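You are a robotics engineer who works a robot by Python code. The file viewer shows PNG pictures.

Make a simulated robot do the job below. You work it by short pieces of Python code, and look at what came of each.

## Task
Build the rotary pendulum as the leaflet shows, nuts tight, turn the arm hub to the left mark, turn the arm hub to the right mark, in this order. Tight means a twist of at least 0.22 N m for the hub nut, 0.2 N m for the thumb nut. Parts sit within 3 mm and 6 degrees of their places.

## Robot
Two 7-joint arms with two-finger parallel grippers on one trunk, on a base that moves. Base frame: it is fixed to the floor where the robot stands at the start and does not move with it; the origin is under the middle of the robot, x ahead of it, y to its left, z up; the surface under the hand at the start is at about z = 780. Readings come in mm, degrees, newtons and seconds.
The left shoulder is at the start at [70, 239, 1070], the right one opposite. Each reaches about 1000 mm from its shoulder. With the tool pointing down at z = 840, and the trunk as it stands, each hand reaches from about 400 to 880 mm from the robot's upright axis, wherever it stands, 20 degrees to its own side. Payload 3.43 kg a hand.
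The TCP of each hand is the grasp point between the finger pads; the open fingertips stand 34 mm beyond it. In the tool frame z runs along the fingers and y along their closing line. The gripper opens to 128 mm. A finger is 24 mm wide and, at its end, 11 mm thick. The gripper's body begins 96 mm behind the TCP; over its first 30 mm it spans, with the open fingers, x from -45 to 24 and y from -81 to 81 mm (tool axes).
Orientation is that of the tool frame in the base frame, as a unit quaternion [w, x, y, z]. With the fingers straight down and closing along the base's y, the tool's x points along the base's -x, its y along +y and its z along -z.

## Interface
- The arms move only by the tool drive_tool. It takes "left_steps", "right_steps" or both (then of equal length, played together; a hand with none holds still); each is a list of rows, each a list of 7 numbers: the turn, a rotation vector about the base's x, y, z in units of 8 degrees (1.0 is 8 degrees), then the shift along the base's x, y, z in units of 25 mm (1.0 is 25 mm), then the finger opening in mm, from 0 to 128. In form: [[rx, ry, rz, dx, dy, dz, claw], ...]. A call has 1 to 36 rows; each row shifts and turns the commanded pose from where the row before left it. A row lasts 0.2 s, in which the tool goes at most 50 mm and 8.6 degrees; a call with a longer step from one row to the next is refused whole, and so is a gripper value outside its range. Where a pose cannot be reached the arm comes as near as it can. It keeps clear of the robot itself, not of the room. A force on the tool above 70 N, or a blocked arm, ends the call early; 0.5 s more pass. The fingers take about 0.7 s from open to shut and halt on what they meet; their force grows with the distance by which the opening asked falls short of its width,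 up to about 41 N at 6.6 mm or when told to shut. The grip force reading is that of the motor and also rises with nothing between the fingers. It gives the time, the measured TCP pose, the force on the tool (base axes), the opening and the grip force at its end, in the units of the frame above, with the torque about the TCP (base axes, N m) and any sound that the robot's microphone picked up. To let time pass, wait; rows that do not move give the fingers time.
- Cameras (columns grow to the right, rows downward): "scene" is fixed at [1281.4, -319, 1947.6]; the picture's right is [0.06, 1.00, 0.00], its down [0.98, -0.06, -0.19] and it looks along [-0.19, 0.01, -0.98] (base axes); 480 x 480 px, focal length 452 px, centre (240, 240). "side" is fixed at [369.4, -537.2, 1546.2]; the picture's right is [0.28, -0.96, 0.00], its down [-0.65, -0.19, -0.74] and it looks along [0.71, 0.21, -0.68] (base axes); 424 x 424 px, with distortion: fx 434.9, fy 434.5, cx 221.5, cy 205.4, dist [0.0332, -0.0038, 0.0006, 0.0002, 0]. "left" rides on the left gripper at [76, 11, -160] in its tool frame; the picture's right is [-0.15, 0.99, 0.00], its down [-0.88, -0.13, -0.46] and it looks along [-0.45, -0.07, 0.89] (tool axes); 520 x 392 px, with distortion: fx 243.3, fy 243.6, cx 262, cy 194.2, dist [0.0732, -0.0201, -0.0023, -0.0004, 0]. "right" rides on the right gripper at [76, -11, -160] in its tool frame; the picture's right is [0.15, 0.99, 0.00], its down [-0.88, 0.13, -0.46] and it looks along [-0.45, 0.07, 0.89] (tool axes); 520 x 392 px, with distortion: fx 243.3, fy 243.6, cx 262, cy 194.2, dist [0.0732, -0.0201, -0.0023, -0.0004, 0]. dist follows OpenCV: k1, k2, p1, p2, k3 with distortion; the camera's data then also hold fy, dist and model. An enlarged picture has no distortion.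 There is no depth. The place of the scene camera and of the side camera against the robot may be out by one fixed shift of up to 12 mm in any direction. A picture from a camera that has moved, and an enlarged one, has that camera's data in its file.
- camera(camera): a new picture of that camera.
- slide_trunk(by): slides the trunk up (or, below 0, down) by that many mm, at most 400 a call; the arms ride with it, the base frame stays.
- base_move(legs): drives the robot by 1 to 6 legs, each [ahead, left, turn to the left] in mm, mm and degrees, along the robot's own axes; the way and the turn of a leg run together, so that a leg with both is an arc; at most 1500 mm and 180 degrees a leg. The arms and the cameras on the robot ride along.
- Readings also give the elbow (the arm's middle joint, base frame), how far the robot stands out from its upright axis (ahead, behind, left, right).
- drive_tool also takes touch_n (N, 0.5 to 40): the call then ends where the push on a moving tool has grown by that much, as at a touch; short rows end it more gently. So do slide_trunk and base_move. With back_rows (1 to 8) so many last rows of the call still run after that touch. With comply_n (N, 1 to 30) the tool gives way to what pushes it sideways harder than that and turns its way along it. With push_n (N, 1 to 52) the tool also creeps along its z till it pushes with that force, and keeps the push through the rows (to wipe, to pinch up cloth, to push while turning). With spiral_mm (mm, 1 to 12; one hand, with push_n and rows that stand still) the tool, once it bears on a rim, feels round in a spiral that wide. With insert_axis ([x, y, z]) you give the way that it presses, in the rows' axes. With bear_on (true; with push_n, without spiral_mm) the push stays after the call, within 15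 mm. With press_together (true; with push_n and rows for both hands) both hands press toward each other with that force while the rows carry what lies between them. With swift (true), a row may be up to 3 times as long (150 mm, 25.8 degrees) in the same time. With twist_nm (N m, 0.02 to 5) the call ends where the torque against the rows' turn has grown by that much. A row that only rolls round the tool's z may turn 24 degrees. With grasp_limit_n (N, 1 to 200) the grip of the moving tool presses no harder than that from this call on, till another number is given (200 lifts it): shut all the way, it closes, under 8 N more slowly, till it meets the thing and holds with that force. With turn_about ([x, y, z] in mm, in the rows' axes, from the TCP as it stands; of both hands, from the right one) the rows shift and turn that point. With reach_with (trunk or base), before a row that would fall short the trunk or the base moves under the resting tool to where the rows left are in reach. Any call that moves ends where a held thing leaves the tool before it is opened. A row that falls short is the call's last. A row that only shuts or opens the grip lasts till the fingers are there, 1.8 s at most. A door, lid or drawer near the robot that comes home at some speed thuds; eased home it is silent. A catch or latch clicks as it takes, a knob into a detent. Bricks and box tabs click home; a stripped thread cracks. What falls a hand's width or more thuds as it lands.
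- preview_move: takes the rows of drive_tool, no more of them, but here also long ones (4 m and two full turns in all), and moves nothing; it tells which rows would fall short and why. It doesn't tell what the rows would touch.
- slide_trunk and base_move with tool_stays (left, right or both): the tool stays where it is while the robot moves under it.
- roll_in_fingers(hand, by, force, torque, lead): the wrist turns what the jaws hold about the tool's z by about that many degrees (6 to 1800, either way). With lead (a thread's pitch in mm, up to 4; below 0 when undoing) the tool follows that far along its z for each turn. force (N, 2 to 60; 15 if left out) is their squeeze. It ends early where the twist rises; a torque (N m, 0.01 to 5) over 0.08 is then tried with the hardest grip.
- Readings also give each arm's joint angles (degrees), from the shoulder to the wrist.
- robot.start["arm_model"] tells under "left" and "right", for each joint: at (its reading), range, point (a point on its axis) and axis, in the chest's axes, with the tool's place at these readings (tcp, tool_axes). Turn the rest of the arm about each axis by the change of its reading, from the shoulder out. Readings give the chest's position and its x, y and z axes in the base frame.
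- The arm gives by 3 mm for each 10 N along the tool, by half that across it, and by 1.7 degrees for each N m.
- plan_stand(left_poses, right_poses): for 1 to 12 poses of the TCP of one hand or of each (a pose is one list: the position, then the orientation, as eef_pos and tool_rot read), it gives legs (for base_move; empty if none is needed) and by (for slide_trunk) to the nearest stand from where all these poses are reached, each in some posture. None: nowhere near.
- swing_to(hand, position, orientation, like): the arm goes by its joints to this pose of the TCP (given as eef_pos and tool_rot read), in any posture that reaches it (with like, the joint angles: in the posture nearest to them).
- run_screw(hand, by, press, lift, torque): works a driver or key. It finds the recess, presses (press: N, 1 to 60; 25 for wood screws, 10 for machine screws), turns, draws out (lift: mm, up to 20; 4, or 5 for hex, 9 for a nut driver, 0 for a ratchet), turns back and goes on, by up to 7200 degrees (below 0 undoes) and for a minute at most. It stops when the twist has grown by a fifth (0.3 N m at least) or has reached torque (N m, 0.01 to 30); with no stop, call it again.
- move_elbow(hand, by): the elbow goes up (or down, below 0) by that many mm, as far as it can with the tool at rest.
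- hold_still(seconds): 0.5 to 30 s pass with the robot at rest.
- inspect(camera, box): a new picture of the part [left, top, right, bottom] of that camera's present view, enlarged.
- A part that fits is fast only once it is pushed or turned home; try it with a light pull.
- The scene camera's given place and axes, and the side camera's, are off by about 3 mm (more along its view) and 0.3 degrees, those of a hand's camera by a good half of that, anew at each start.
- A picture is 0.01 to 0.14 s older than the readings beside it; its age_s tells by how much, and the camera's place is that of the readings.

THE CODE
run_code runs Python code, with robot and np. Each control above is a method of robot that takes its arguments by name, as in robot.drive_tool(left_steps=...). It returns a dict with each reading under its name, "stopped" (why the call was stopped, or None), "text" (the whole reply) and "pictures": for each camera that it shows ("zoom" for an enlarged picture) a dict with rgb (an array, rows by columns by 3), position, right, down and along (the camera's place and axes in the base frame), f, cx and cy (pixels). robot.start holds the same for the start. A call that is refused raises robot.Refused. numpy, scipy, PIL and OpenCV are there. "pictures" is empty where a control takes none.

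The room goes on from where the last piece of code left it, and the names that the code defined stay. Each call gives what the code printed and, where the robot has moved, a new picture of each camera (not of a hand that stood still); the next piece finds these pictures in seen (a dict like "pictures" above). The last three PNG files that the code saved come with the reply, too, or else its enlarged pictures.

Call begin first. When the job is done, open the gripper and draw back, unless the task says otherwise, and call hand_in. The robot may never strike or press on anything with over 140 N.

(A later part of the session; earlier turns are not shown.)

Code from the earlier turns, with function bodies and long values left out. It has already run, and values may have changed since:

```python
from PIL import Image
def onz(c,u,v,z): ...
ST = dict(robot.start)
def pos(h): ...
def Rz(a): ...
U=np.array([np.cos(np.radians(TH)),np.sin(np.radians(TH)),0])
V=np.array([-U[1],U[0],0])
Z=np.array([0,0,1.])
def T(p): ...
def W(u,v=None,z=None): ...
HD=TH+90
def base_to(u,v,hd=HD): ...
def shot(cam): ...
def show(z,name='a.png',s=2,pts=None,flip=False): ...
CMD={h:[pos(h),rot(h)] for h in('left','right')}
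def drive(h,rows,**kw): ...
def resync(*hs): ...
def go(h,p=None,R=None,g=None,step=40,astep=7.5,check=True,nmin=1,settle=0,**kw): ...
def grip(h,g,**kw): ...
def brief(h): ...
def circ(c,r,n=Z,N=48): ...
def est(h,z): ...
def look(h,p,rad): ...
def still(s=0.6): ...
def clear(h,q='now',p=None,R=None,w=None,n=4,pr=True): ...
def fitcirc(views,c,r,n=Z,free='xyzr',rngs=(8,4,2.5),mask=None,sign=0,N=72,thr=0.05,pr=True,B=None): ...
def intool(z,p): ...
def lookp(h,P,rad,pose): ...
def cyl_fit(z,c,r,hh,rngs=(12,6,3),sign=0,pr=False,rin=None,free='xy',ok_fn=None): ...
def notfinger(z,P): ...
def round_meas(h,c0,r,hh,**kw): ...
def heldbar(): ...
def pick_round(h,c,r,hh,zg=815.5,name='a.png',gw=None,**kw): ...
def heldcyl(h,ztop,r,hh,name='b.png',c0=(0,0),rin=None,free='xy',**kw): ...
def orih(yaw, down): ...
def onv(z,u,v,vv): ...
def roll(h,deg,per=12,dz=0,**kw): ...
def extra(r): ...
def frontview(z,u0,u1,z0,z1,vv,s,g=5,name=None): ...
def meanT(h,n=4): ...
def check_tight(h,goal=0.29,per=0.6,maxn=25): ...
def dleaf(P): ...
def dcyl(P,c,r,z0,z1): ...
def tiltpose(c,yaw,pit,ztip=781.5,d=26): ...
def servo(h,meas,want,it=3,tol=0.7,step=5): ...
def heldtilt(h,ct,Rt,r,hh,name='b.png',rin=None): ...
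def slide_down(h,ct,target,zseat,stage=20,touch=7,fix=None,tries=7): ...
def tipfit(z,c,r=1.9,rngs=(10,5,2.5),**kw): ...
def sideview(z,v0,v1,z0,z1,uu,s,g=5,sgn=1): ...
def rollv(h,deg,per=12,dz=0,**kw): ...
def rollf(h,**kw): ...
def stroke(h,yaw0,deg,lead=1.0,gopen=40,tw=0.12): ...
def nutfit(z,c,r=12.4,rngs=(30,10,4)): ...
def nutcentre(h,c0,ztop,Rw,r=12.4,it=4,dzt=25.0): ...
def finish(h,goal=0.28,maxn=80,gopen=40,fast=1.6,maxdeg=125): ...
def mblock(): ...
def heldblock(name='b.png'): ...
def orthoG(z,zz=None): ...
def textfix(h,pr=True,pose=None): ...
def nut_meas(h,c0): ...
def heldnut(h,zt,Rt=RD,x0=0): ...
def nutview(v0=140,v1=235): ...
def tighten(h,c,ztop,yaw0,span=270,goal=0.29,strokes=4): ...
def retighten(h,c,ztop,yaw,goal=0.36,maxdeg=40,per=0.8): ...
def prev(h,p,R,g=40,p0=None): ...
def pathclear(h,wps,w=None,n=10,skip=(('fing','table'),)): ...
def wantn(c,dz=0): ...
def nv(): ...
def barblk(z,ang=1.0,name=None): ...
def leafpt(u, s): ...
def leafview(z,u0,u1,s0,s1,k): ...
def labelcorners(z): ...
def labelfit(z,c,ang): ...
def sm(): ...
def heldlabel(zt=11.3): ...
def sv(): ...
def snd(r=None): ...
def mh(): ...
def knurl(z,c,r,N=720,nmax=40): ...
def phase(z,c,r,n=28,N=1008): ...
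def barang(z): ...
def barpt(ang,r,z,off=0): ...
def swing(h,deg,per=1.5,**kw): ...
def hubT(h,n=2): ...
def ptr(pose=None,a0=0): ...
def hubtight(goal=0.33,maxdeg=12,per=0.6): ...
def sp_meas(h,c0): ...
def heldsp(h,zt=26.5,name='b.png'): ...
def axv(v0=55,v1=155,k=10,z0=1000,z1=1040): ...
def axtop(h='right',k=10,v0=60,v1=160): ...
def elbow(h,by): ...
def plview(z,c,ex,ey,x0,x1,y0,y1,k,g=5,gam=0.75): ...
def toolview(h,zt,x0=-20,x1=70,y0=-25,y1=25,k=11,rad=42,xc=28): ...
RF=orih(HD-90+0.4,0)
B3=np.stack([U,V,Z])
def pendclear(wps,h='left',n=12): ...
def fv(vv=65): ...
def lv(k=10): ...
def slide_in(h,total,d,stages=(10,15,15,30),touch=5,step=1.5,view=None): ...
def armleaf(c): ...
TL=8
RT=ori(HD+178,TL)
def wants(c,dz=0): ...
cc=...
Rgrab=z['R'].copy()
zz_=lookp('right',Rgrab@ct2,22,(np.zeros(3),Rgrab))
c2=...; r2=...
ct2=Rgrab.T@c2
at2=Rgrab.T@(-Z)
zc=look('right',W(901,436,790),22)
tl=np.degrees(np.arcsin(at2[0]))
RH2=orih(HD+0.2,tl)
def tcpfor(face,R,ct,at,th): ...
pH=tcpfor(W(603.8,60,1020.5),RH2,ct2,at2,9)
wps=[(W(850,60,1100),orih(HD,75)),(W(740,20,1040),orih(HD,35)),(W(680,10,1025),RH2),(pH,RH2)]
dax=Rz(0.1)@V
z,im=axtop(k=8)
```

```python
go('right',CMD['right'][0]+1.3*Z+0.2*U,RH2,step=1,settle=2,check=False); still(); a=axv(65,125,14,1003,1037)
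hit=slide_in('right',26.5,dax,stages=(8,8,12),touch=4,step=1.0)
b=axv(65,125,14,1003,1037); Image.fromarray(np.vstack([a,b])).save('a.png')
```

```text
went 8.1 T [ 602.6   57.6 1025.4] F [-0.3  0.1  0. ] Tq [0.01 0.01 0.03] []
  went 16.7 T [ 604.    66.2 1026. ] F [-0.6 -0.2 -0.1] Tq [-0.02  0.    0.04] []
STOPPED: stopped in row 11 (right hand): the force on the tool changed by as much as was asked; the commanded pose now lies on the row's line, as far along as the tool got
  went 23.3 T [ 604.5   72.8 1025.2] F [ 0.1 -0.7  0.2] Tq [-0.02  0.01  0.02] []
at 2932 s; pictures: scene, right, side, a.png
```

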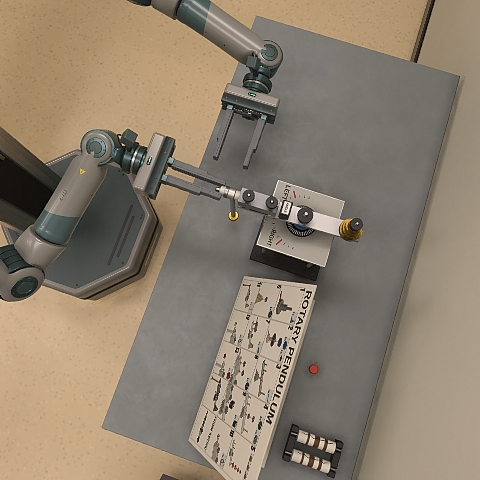

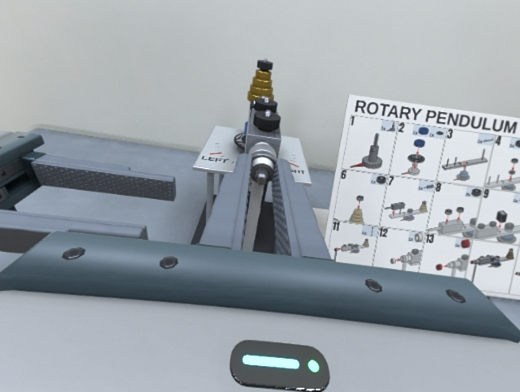

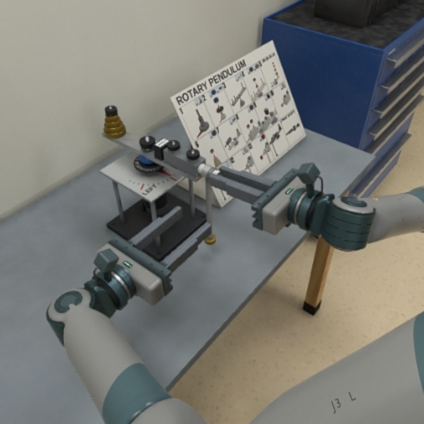

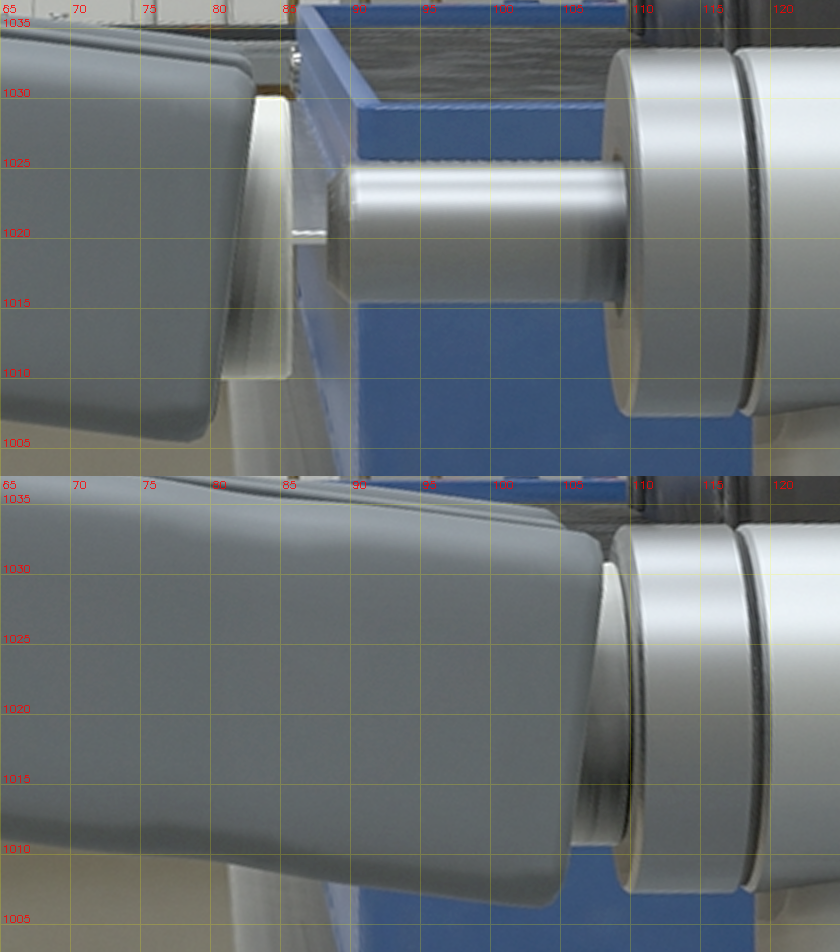

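```python
grip('right',34); still(0.5); resync('right'); go('right',CMD['right'][0]-60*dax,step=6,touch_n=5)
Image.fromarray(axv(80,150,13,1003,1037)).save('b.png')
go('left',W(360,10,1040),RF,step=25)
wps=[(W(700,0,1040),orih(HD,20)),(W(780,30,1090),orih(HD,60)),(W(880,140,1150),RT)]
pathclear('right',wps,36)
for p,R in wps: go('right',p,R,g=38,step=30); print(ST['right_joint angles'])
base_to(670,-203); resync(); brief('right'); clear('left'); clear('right')
go('right',W(901,445,1130),RT,step=20)
elbow('right',150); clear('right'); print(ST['right_joint angles'])
for zz in (1050,980,920,880,855):
    go('right',W(901,445,zz),RT,step=15,touch_n=8); c=clear('right',n=4); print(zz,armleaf(c))
    if armleaf(c)[0][0]<40 or ST['stopped']: break
go('right',settle=2); still()
zc2=look('right',W(901,436,790),22); show(zc2,'a.png')
```

```text
path [(58, 'fing', 'blk', 0.0), (88, 'fing', 'blk', 0.0), (147, 'fing', 'pend', 0.0)]
[12.8, 12.8, -61.8, 131.0, -43.4, -87.7, -127.4]
[61.3, 29.8, -70.7, 133.8, 41.9, -110.3, -94.6]
[84.4, 34.2, -78.1, 88.3, 91.8, -102.9, -123.5]
base [ 670.225 -200.366    0.   ] 67.9 None
right t=2948 T [ 870.9  440.4 1149.4] cmd [ 870.9  440.4 1149.4] z [-0.006 -0.144 -0.99 ] yaw -182.0 F [ 0.1  0.  -0.8] Tq [-0.02  0.01  0.02] w 38.3 gf 0.1 j [84.4, 34.1, -78.1, 88.1, 91.8, -103.0, -123.5]
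left clear [(165, 'fing', 'stand'), (184, 'wrist', 'table'), (207, 'fing', 'wts'), (209, 'fore', 'table')]
right clear [(40, 'cam', 'wall'), (65, 'wrist', 'wall'), (84, 'fore', 'wall'), (96, 'flange', 'wall')]
elbow [1112.588  228.468 1484.4  ] None
right clear [(38, 'cam', 'wall'), (67, 'wrist', 'wall'), (83, 'fore', 'wall'), (94, 'flange', 'wall')]
[110.6, 32.1, -125.1, 87.9, 115.6, -73.1, -133.5]
right clear [(36, 'cam', 'wall'), (64, 'wrist', 'wall'), (70, 'fing', 'leaf'), (81, 'fore', 'wall')]
1050 [(157, 'flange'), (205, 'wrist'), (208, 'fore')]
right clear [(35, 'cam', 'wall'), (62, 'fing', 'leaf'), (62, 'wrist', 'wall'), (65, 'box', 'leaf')]
980 [(107, 'flange'), (145, 'wrist'), (150, 'fore')]
right clear [(35, 'cam', 'wall'), (54, 'box', 'leaf'), (54, 'fing', 'leaf'), (63, 'wrist', 'wall')]
920 [(80, 'flange'), (97, 'wrist'), (104, 'fore')]
right clear [(36, 'cam', 'wall'), (47, 'box', 'leaf'), (48, 'fing', 'leaf'), (61, 'body', 'leaf')]
880 [(70, 'wrist'), (72, 'flange'), (74, 'fore')]
right clear [(37, 'cam', 'wall'), (43, 'box', 'leaf'), (44, 'fing', 'leaf'), (56, 'body', 'leaf')]
855 [(56, 'fore'), (57, 'wrist'), (68, 'flange')]
at 2966 s; pictures: scene, right, left, side, b.png, a.png
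```

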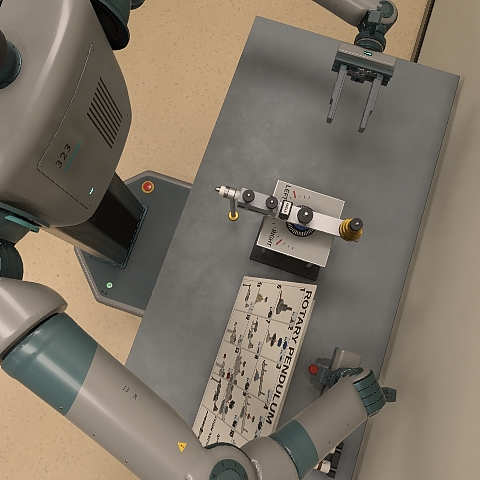

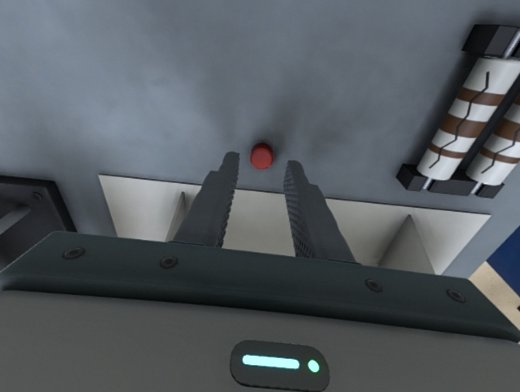

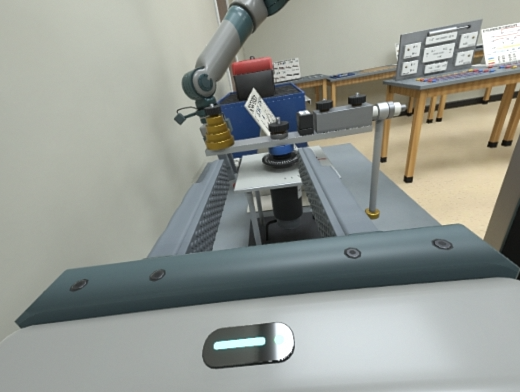

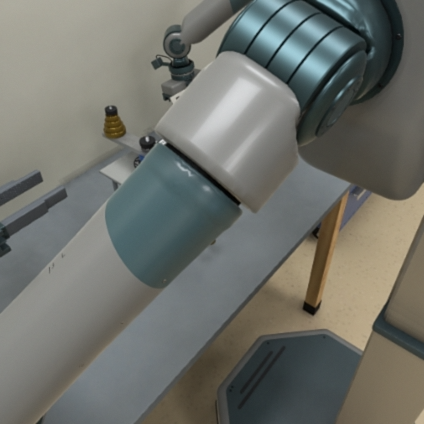

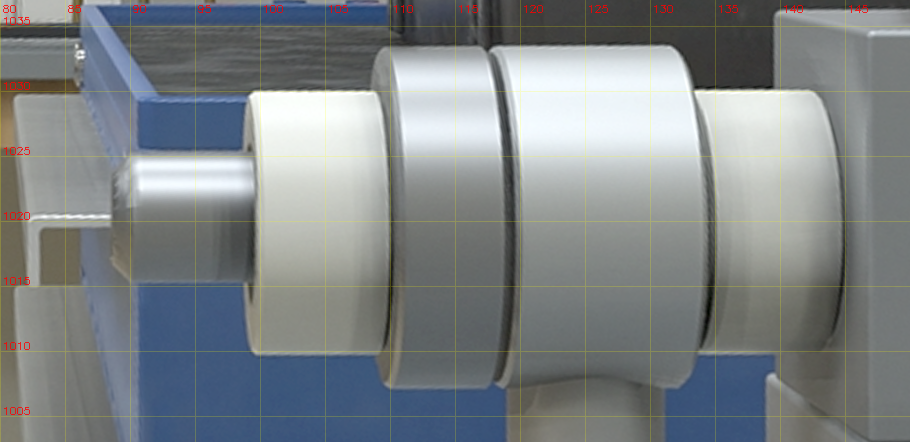

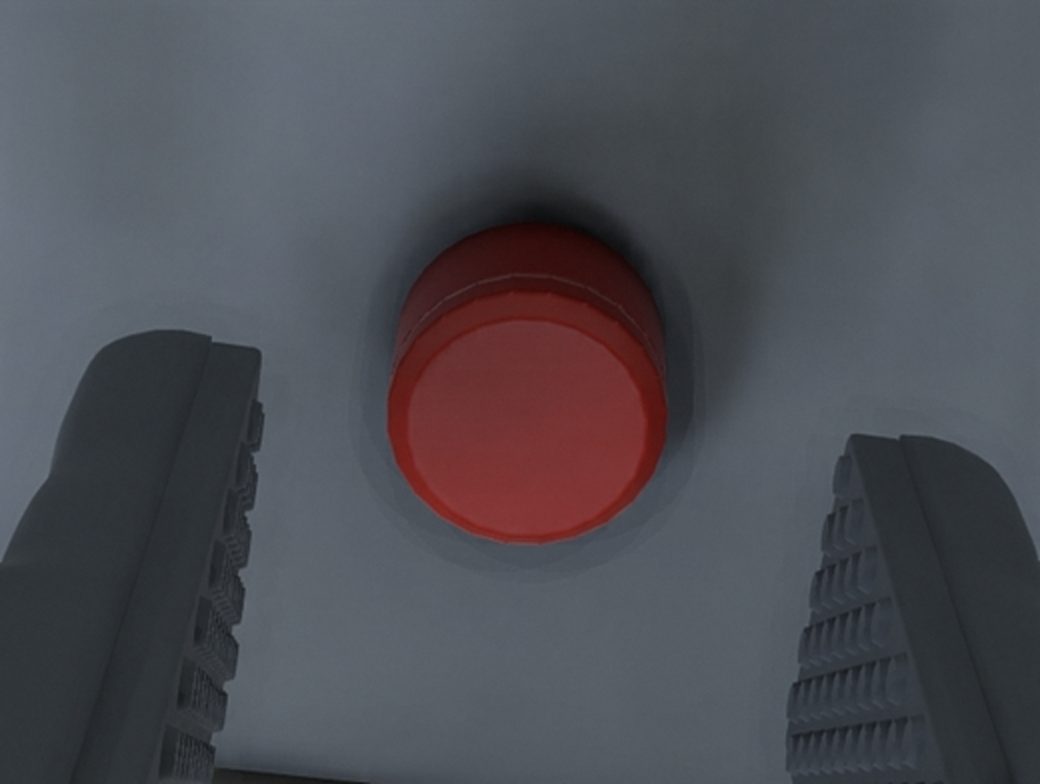

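```python
for hh in (13,14,15,16):
    c,r,inl=cyl_fit(zc2,onz(zc2,527/2,417/2,780+hh),11,hh,free='xyr'); print(hh,T(c).round(1),round(2*r,2),inl)
HC=14.3
c,r,inl=cyl_fit(zc2,onz(zc2,527/2,417/2,780+HC),11,HC,free='xyr'); RC=r
m=round_meas('right',c,RC,HC)
def wantc(c,dz=0): return tiltpose(np.array([c[0],c[1],788.5]),178,TL,ztip=781.6+dz)[0]
z,cc=servo('right',m,lambda c:wantc(c,16),it=1,tol=1.0); cl=clear('right',pr=False); print(armleaf(cl))
if armleaf(cl)[0][0]>22:
    z,cc=servo('right',m,wantc,it=3,tol=0.7,step=3); cl=clear('right'); print(armleaf(cl))
show(z,'a.png',pts=[circ(cc,RC),circ(cc-[0,0,HC],RC)]); brief('right'); print(intool(z,cc))
```

```text
13 [900.8 435.7 793. ] 21.88 70
14 [900.7 436.  794. ] 21.51 66
15 [900.7 436.4 795. ] 21.12 48
16 [900.7 436.6 796. ] 20.61 37
  part [900.7 436.1 794.3] tcp err [ -0.58  -2.29 -22.57]
  part [900.7 436.2 794.3] tcp err [ 1.52 -0.34  1.64]
[(40, 'fore'), (49, 'wrist'), (62, 'flange')]
  part [900.7 436.2 794.3] tcp err [  1.44  -2.6  -14.36]
  part [900.9 437.4 794.3] tcp err [-1.39  0.1   0.02]
  part [900.8 436.7 794.3] tcp err [ 0.06  0.09 -0.44]
right clear [(21, 'fing', 'table'), (28, 'fore', 'leaf'), (34, 'box', 'leaf'), (35, 'fing', 'leaf')]
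[(28, 'fore'), (44, 'wrist'), (58, 'flange')]
right t=2972 T [901.2 440.5 817.9] cmd [900.7 440.2 818. ] z [-0.006 -0.137 -0.991] yaw -182.2 F [ 0.2 -1.  -0.3] Tq [-0.   -0.02  0.02] w 38.3 gf 0.0 j [77.4, 25.2, -121.9, 67.6, 99.9, -56.7, -137.1]
[-0.738  0.058 23.399]
at 2972 s; pictures: scene, right, side, a.png
```

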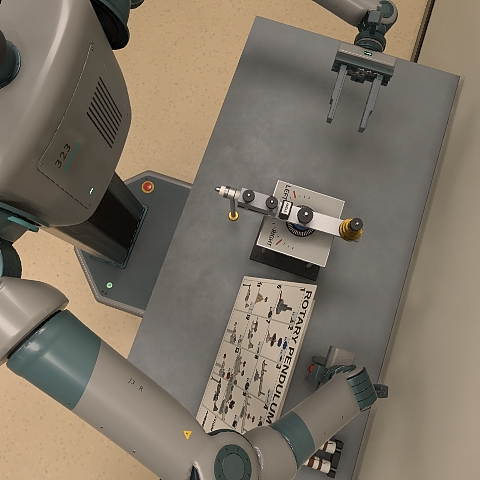

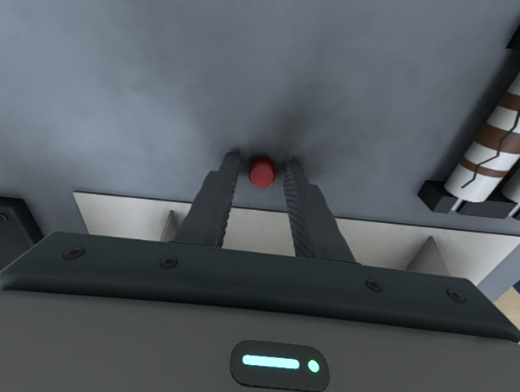

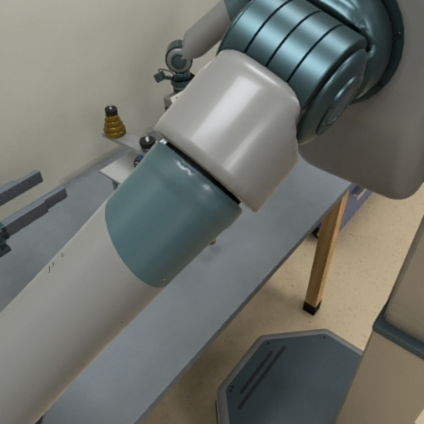

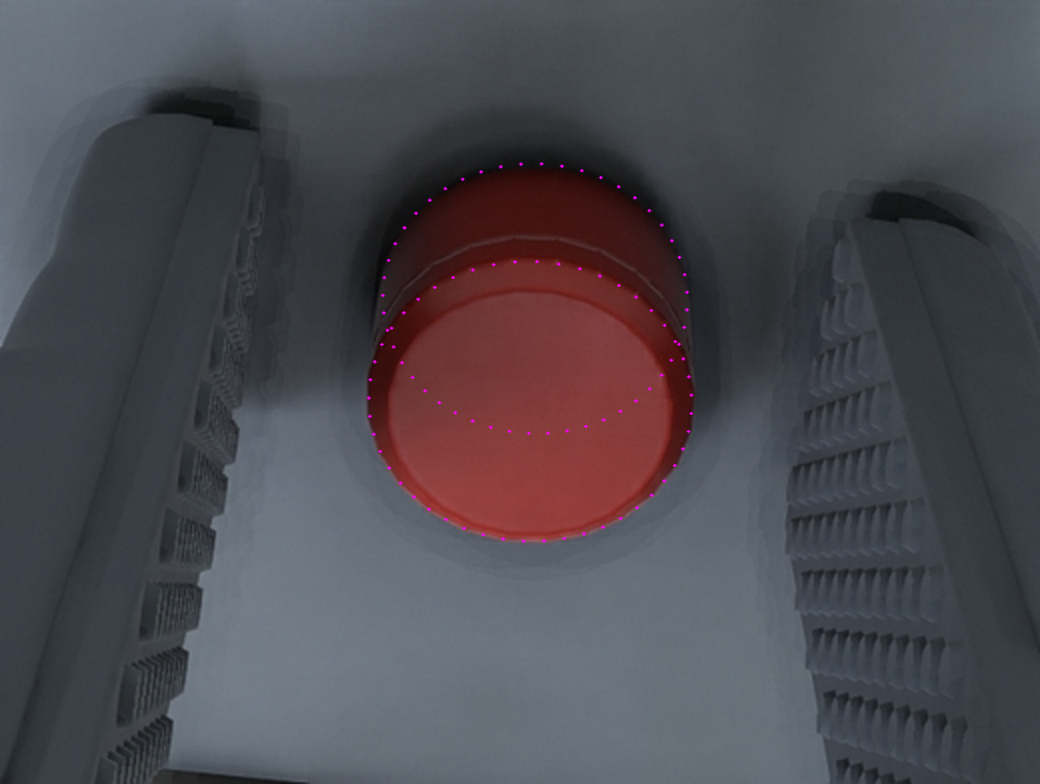

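```python
HC=13.5; RC=10.95
cc,_,_=cyl_fit(z,cc-[0,0,0.8],RC,HC,ok_fn=notfinger); ct3=intool(z,cc); Rgrab=z['R'].copy(); at3=Rgrab.T@(-Z)
grip('right',0); still(0.5); brief('right'); go('right',CMD['right'][0]+15*Z+3*V,step=4); still()
ct3=heldtilt('right',ct3,Rgrab,RC,HC,name='c.png'); print(at3)
for zz in (880,960,1060,1150):
    go('right',W(901,443,zz),RT,step=15,touch_n=8); c=clear('right',n=3)
    if ST['stopped']: raise RuntimeError('touch')
base_to(680,-500); resync(); brief('right'); brief('left')
go('left',W(490,95,975),RF,g=60,step=25,settle=2); clear('left')
tl=np.degrees(np.arcsin(at3[0])); RH3=orih(HD+0.1,tl); print((B3@RH3@at3).round(4))
pH=tcpfor(W(603.8,60,1020.5),RH3,ct3,at3,HC)
wps=[(W(850,60,1100),orih(HD,75)),(W(740,20,1040),orih(HD,35)),(W(680,10,1025),RH3),(pH,RH3)]
if pathclear('right',wps,22)>15:
    for p,R in wps: go('right',p,R,step=30); print(ST['right_joint angles'])
    go('right',settle=2); still(); brief('right'); clear('right')
    PL=est('left',shot('left')); Image.fromarray(axv(40,145,9)).save('a.png')
    z,im=axtop(k=8); Image.fromarray(im).save('b.png'); print(T(z['p']+z['R']@(ct3+HC*at3)))
```

```text
right t=2973 T [901.  440.9 818.3] cmd [900.8 440.4 818.1] z [-0.003 -0.137 -0.991] yaw -182.2 F [ 0.2 -0.5  0.1] Tq [-0.04  0.04  0.01] w 20.8 gf 40.6 j [77.4, 25.2, -121.9, 67.4, 100.0, -56.8, -137.3]
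held [-1.39  0.02 24.3 ] inl 25
[ 0.136 -0.     0.991]
right clear [(40, 'cam', 'wall'), (44, 'box', 'leaf'), (45, 'fing', 'leaf')]
right clear [(39, 'cam', 'wall'), (56, 'box', 'leaf'), (58, 'fing', 'leaf')]
right clear [(40, 'cam', 'wall'), (68, 'wrist', 'wall'), (70, 'fing', 'leaf')]
right clear [(37, 'cam', 'wall'), (67, 'wrist', 'wall'), (84, 'fore', 'wall')]
base [ 677.947 -495.548    0.   ] 67.9 None
right t=2992 T [ 912.7  145.6 1149.7] cmd [ 912.7  145.6 1149.7] z [-0.007 -0.139 -0.99 ] yaw -182.1 F [-0.3 -1.3  0. ] Tq [ 0.   -0.01  0.03] w 20.8 gf 41.0 j [107.7, 34.3, -116.6, 87.6, 112.0, -79.9, -131.6]
left t=2992 T [ 362.5   12.2 1038.7] cmd [ 362.5   12.2 1038.7] z [ 1.     0.01  -0.003] yaw 90.6 F [0.1 0.3 0.1] Tq [ 0.01  0.01 -0.01] w 59.9 gf 0.0 j [17.2, 53.8, -28.1, 81.5, 148.0, -80.4, 79.1]
left clear [(64, 'fing', 'stand'), (73, 'fing', 'bar'), (76, 'fing', 'blk'), (83, 'fing', 'pend')]
[-0.002  1.     0.   ]
path [(205, 'fing', 'leaf', 0.0), (111, 'fing', 'blk', 1.0), (72, 'fing', 'blk', 1.0), (48, 'fing', 'blk', 1.0)]
[109.6, 36.0, -122.0, 123.5, 76.0, -63.7, -90.2]
[88.7, 11.8, -129.0, 135.3, 19.2, -104.1, -44.8]
[14.5, 14.1, -69.9, 121.5, -58.0, -81.0, -114.0]
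[16.3, 4.2, -70.8, 112.3, -59.4, -81.0, -114.4]
right t=3005 T [ 603.9   21.7 1025.9] cmd [ 603.9   22.2 1025.5] z [-0.006  0.99  -0.138] yaw -179.7 F [-0.1 -1.1  0.1] Tq [ 0.01  0.02 -0.03] w 20.8 gf 40.8 j [16.3, 4.2, -70.8, 112.3, -59.4, -81.0, -114.4]
right clear [(49, 'fing', 'blk'), (70, 'fing', 'pend'), (105, 'fing', 'bar'), (144, 'body', 'blk')]
[ 603.429   58.615 1021.692]
at 3005 s; pictures: scene, right, left, side, c.png, a.png, b.png
```

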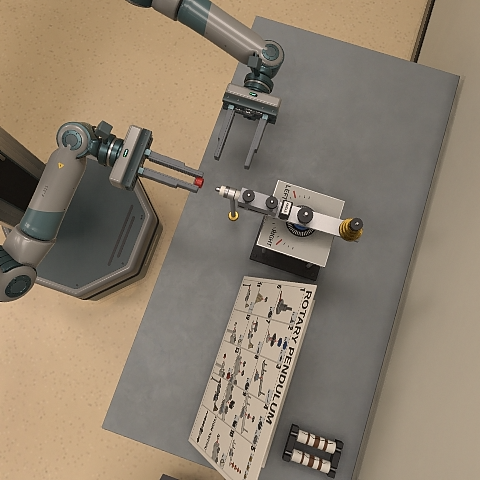

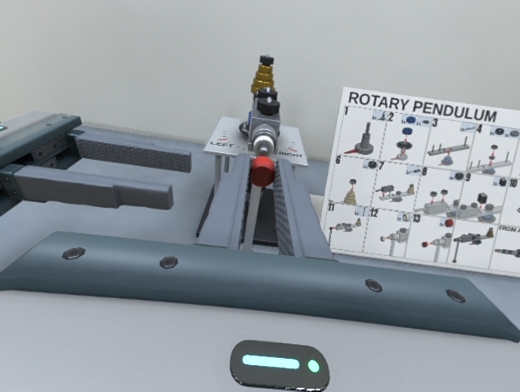

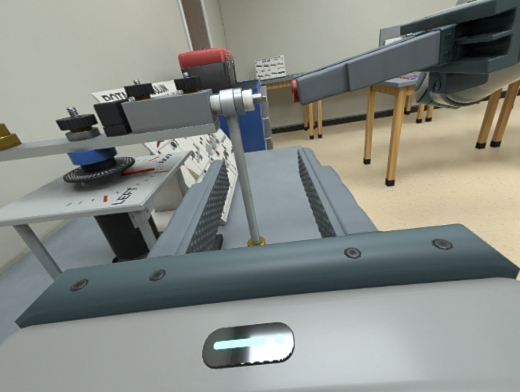

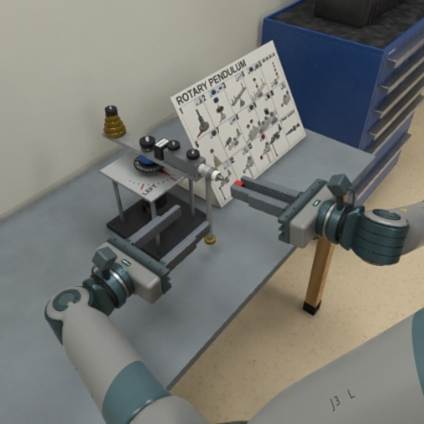

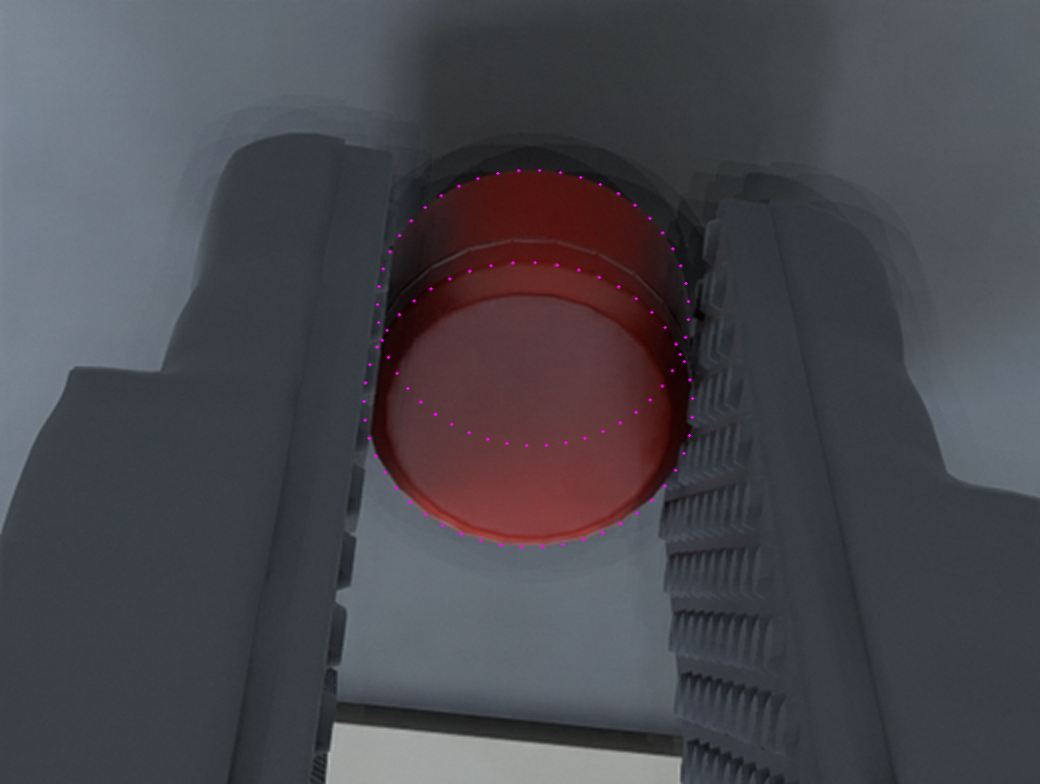

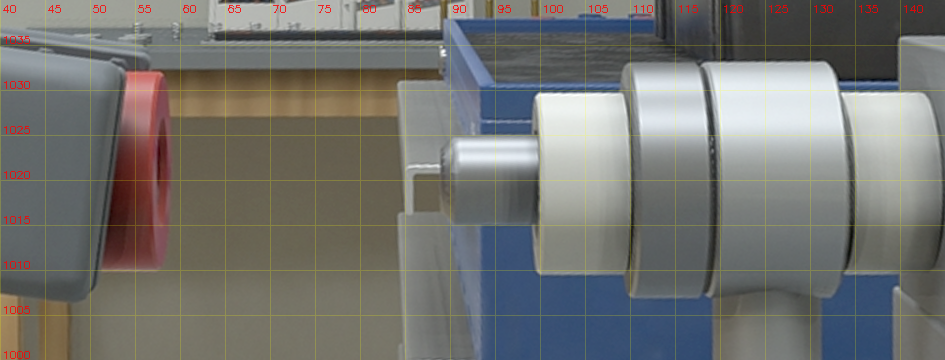

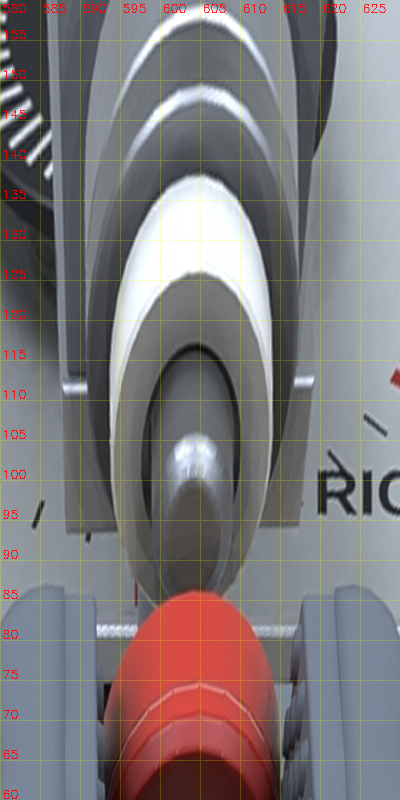

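```python
go('right',CMD['right'][0]+27*dax+0.3*U,RH3,step=4,settle=2,touch_n=4); still(); brief('right')
Image.fromarray(axv(65,125,16,1003,1037)).save('a.png')
z,im=axtop(k=8); Image.fromarray(im).save('b.png'); print(T(z['p']+z['R']@(ct3+HC*at3)))
```

```text
right t=3007 T [ 603.6   50.6 1025.1] cmd [ 604.    49.6 1025.4] z [-0.009  0.991 -0.137] yaw -179.5 F [-0.1 -0.7 -0.8] Tq [ 0.01 -0.01  0.01] w 20.8 gf 40.9 j [18.4, 3.9, -68.8, 109.7, -57.0, -79.0, -113.7]
[ 603.016   87.36  1020.265]
at 3007 s; pictures: scene, right, side, a.png, b.png
```

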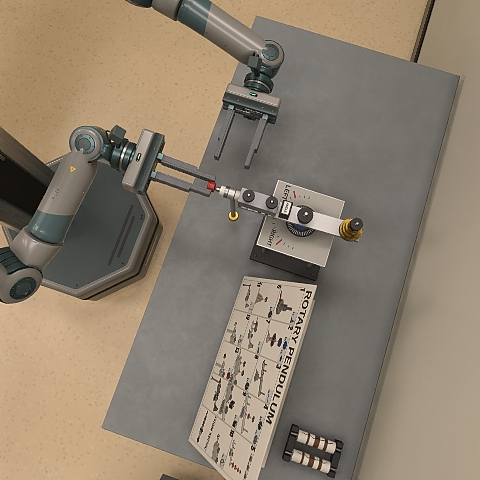

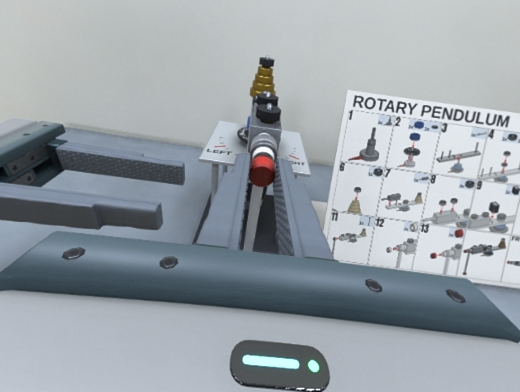

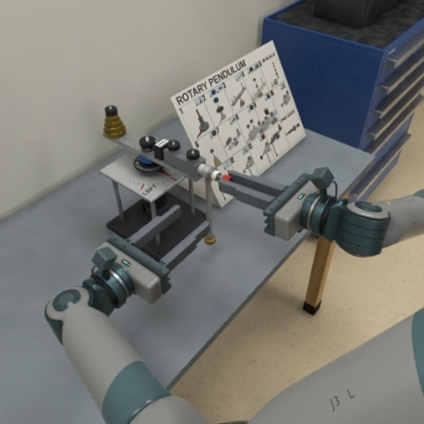

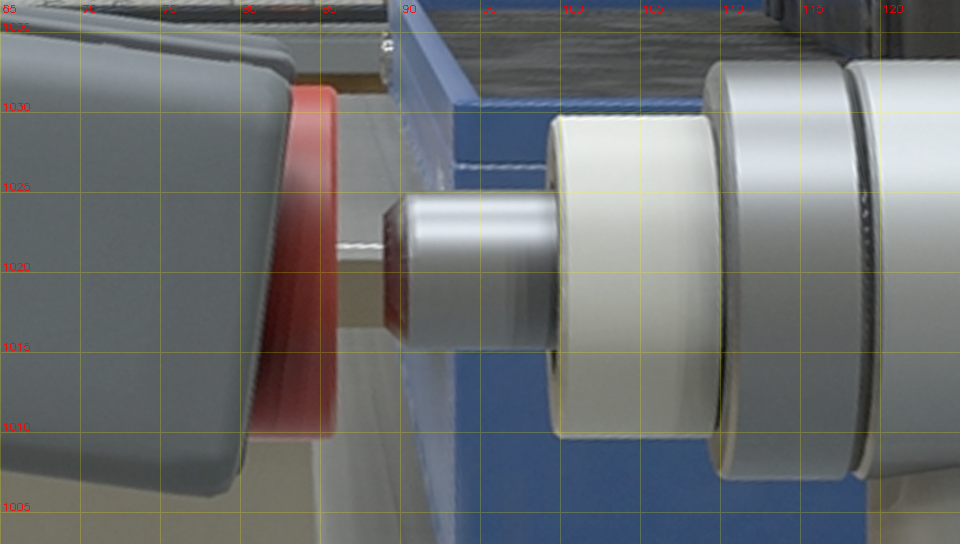

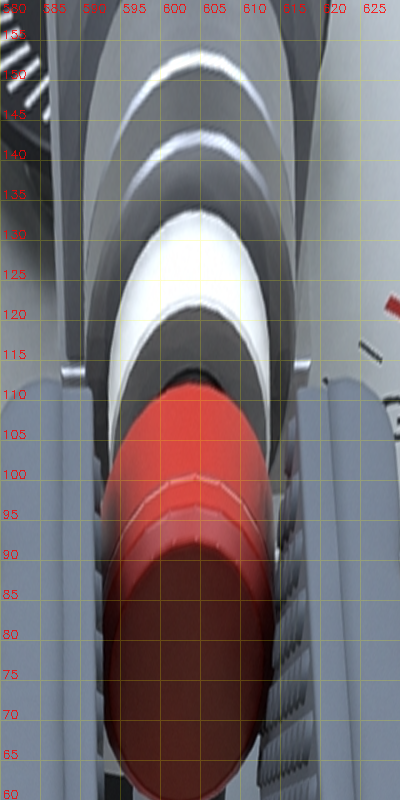

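```python
go('right',CMD['right'][0]+0.6*U-0.3*Z,RH3,step=1,settle=2,check=False); still(); a=axv(65,125,14,1003,1037)
hit=slide_in('right',16,dax,stages=(6,4,6),touch=8,step=0.8)
b=axv(65,125,14,1003,1037); Image.fromarray(np.vstack([a,b])).save('a.png')
```

```text
went 5.8 T [ 605.4   55.  1023.4] F [0.5 0.8 0.2] Tq [-0.   -0.01 -0.03] []
  went 10.4 T [ 604.5   59.6 1024.9] F [ 0.2 -0.1 -0. ] Tq [ 0.02 -0.01 -0.01] []
  went 13.2 T [ 604.4   62.4 1024.3] F [ 0.2 -5.7  0.1] Tq [-0.   -0.01  0.01] []
at 3019 s; pictures: scene, right, left, side, a.png
```

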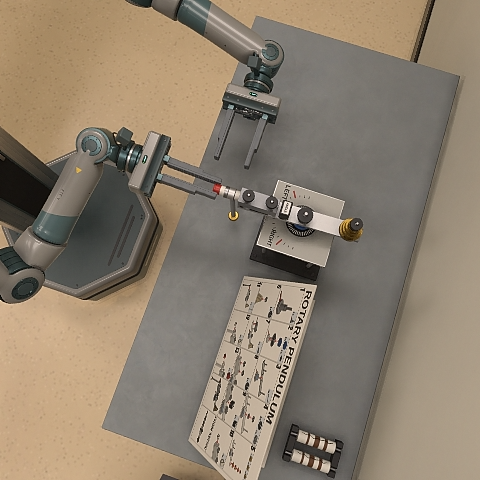

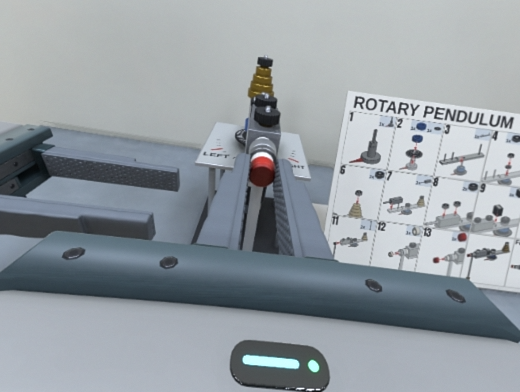

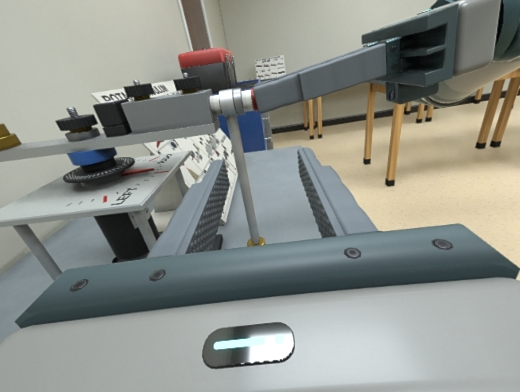

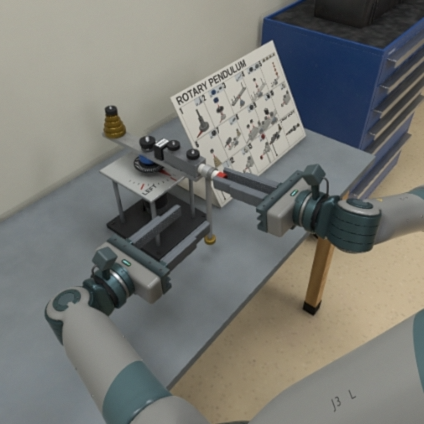

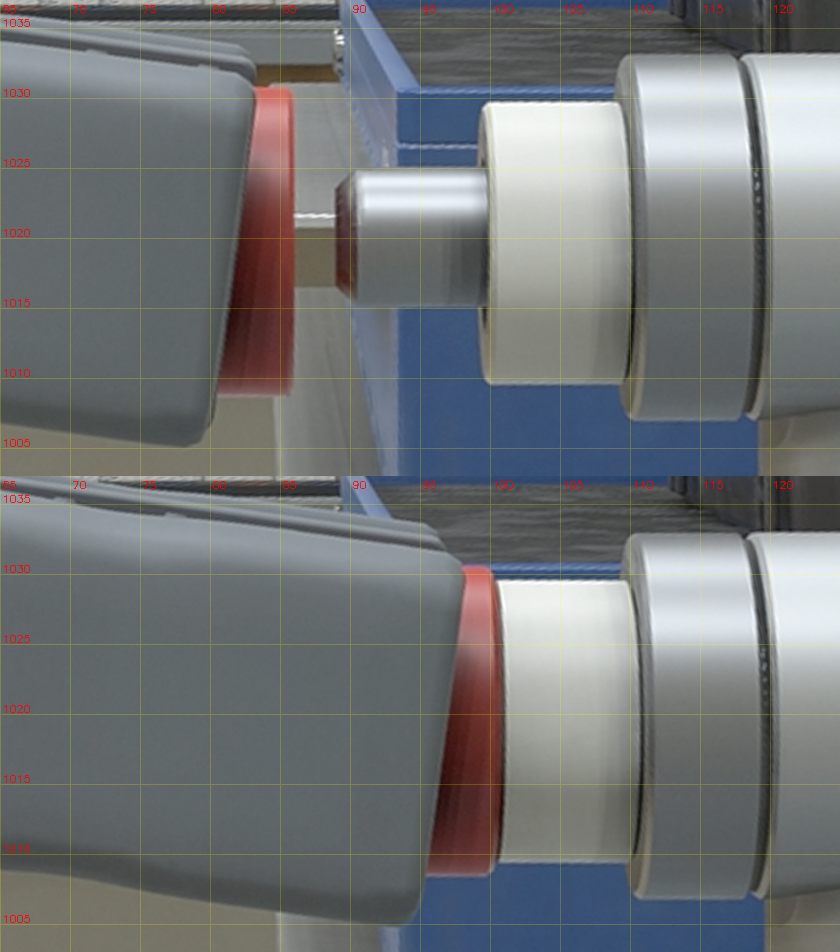

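```python
def meanS(h,n=2):
    Fs=[];S=[]
    for i in range(n):
        r=still(0.5); Fs.append(r[h+'_wrist_force']); S+=snd(r)
    return B3@np.mean(Fs,0),S
for i in range(8):
    r=drive('right',[[0,0,0,*map(float,0.7*dax/25),0]]); s=snd(r); f,s2=meanS('right'); print(i,T(pos('right')).round(1),f.round(1),s+s2)
    if s+s2 or f[1]<-14: break
Image.fromarray(axv(65,150,11,1003,1037)).save('a.png')
```

```text
0 [ 604.2   62.4 1024.3] [ 0.8 -8.9 -0.1] []
1 [ 604.2   62.4 1024.3] [-0.4 -8.4  0.2] []
2 [ 604.    62.5 1025.3] [  0.6 -10.8  -0.3] ['heard: snap']
at 3023 s; pictures: scene, left, side, a.png
```

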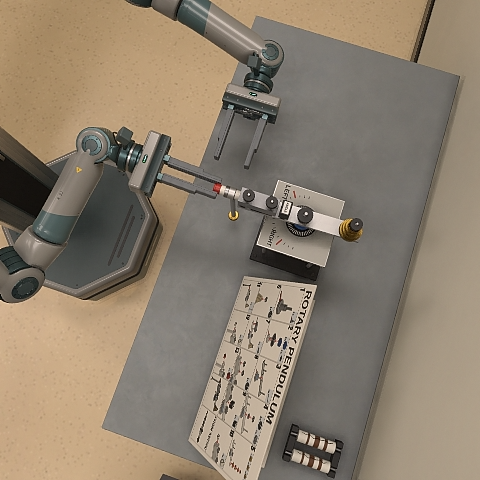

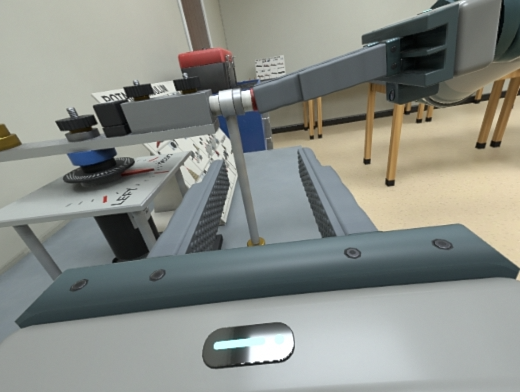

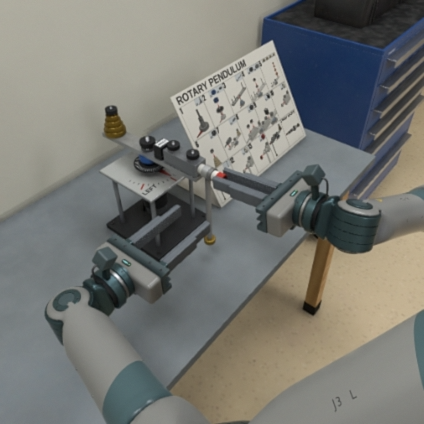

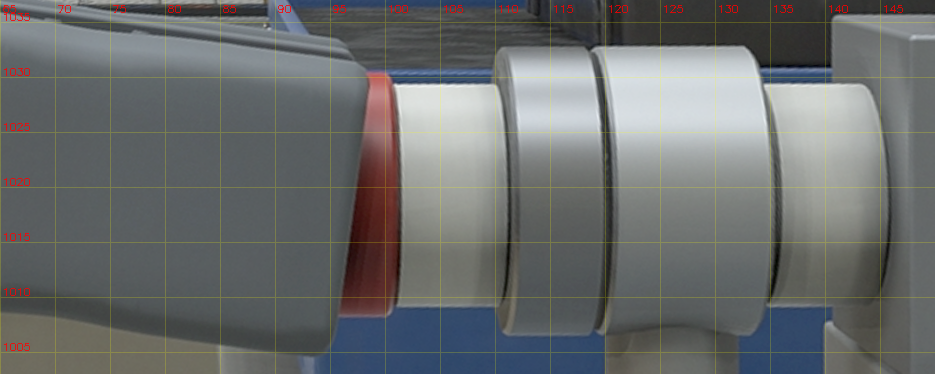

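```python
for i in range(14):
    r=drive('right',[[0,0,0,*map(float,-0.7*dax/25),0]]); s=snd(r); f,s2=meanS('right'); print(i,T(pos('right')).round(1),f.round(1),s+s2)
    if f[1]>2.7: break
a=axv(65,150,11,1003,1037)
drive('right',[[0,0,0,*map(float,1.0*dax/25),0]]); still(0.5)
grip('right',26); grip('right',36); still(0.5); resync('right'); go('right',CMD['right'][0]-60*dax,step=6,touch_n=5); still(1)
Image.fromarray(np.vstack([a,axv(65,150,11,1003,1037)])).save('a.png')
```

```text
0 [ 604.4   62.5 1025.3] [ 0.2 -8.4 -0.6] []
1 [ 604.4   62.5 1025.3] [ 0.  -6.7 -0.6] []
2 [ 604.4   62.5 1025.3] [-1.  -6.4 -0.6] []
3 [ 602.9   61.3 1024.8] [-0.4 -4.4  0.1] []
4 [ 603.2   61.4 1024.8] [-1.4 -4.  -0.8] []
5 [ 602.8   61.4 1024.8] [ 0.2 -2.9 -0.1] []
6 [ 602.8   61.4 1024.8] [-0.3 -1.5  0.1] []
7 [ 602.8   61.4 1024.8] [-0.1 -0.9 -0.6] []
8 [ 603.1   61.3 1024.3] [0.1 0.9 2.4] []
9 [ 603.4   61.4 1025.9] [-0.6  1.3  1.5] []
10 [ 603.3   61.4 1025.9] [-0.5  4.1  1. ] []
at 3045 s; pictures: scene, right, left, side, a.png
```

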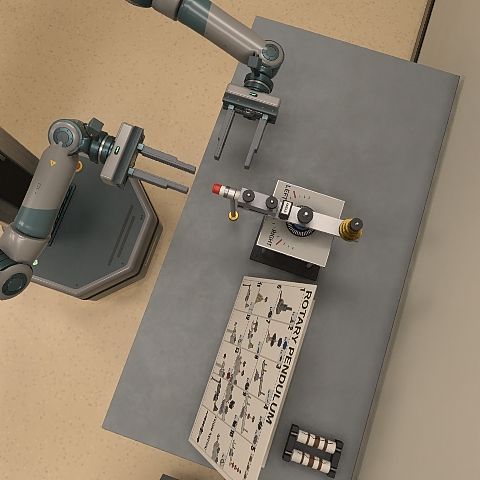

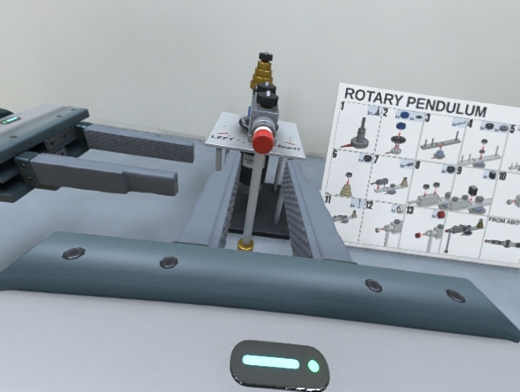

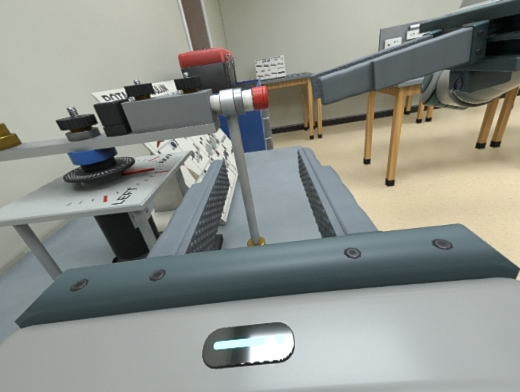

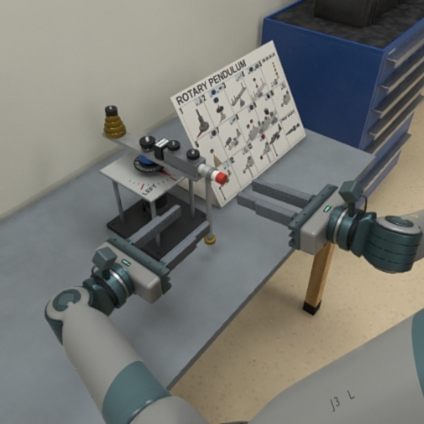

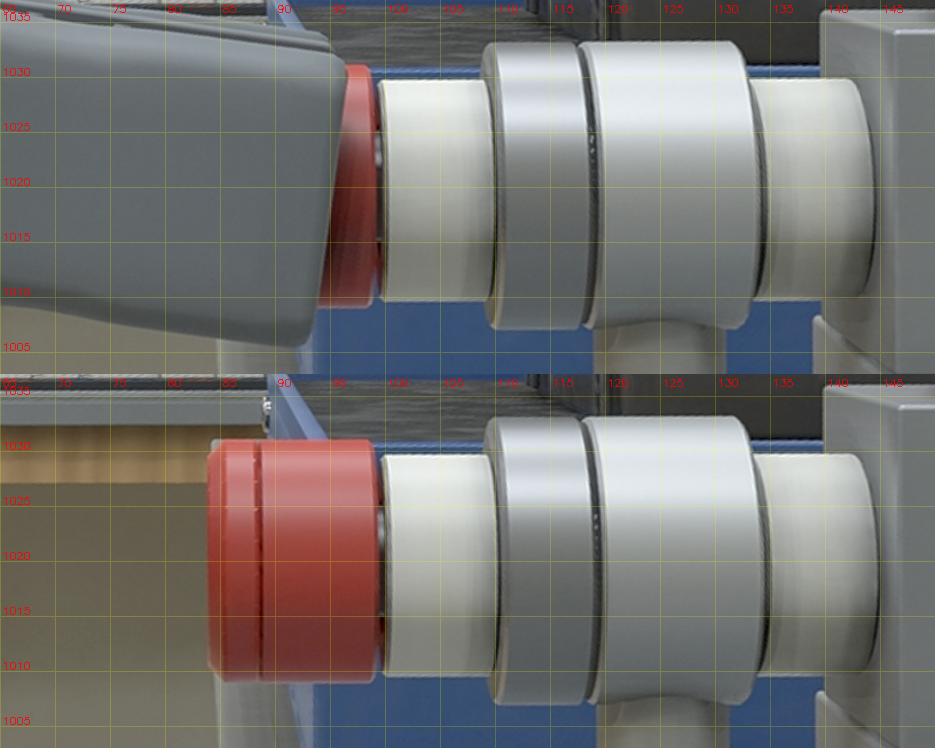

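```python
go('left',W(470,70,880),RF,g=110,step=25,settle=2); still(); clear('left')
zl=look('left',W(731,225,825),55); Image.fromarray(sideview(zl,180,260,775,880,731,8)).save('a.png')
wps=[(W(700,0,1040),orih(HD,20)),(W(740,60,1060),orih(HD,50))]
for p,R in wps: go('right',p,R,g=110,step=30)
go('right',settle=2); still(); clear('right')
zr=look('right',W(735,215,810),60); show(zr,'b.png',pts=[np.array([W(731,200+152*s,780+272*s) for s in np.linspace(0,0.4,12)])])
```

```text
left clear [(28, 'wrist', 'table'), (50, 'fore', 'table'), (56, 'box', 'table'), (63, 'flange', 'table')]
right clear [(62, 'fing', 'pend'), (63, 'fing', 'blk'), (92, 'fing', 'bar'), (131, 'body', 'blk')]
at 3052 s; pictures: scene, right, left, side, a.png, b.png
```

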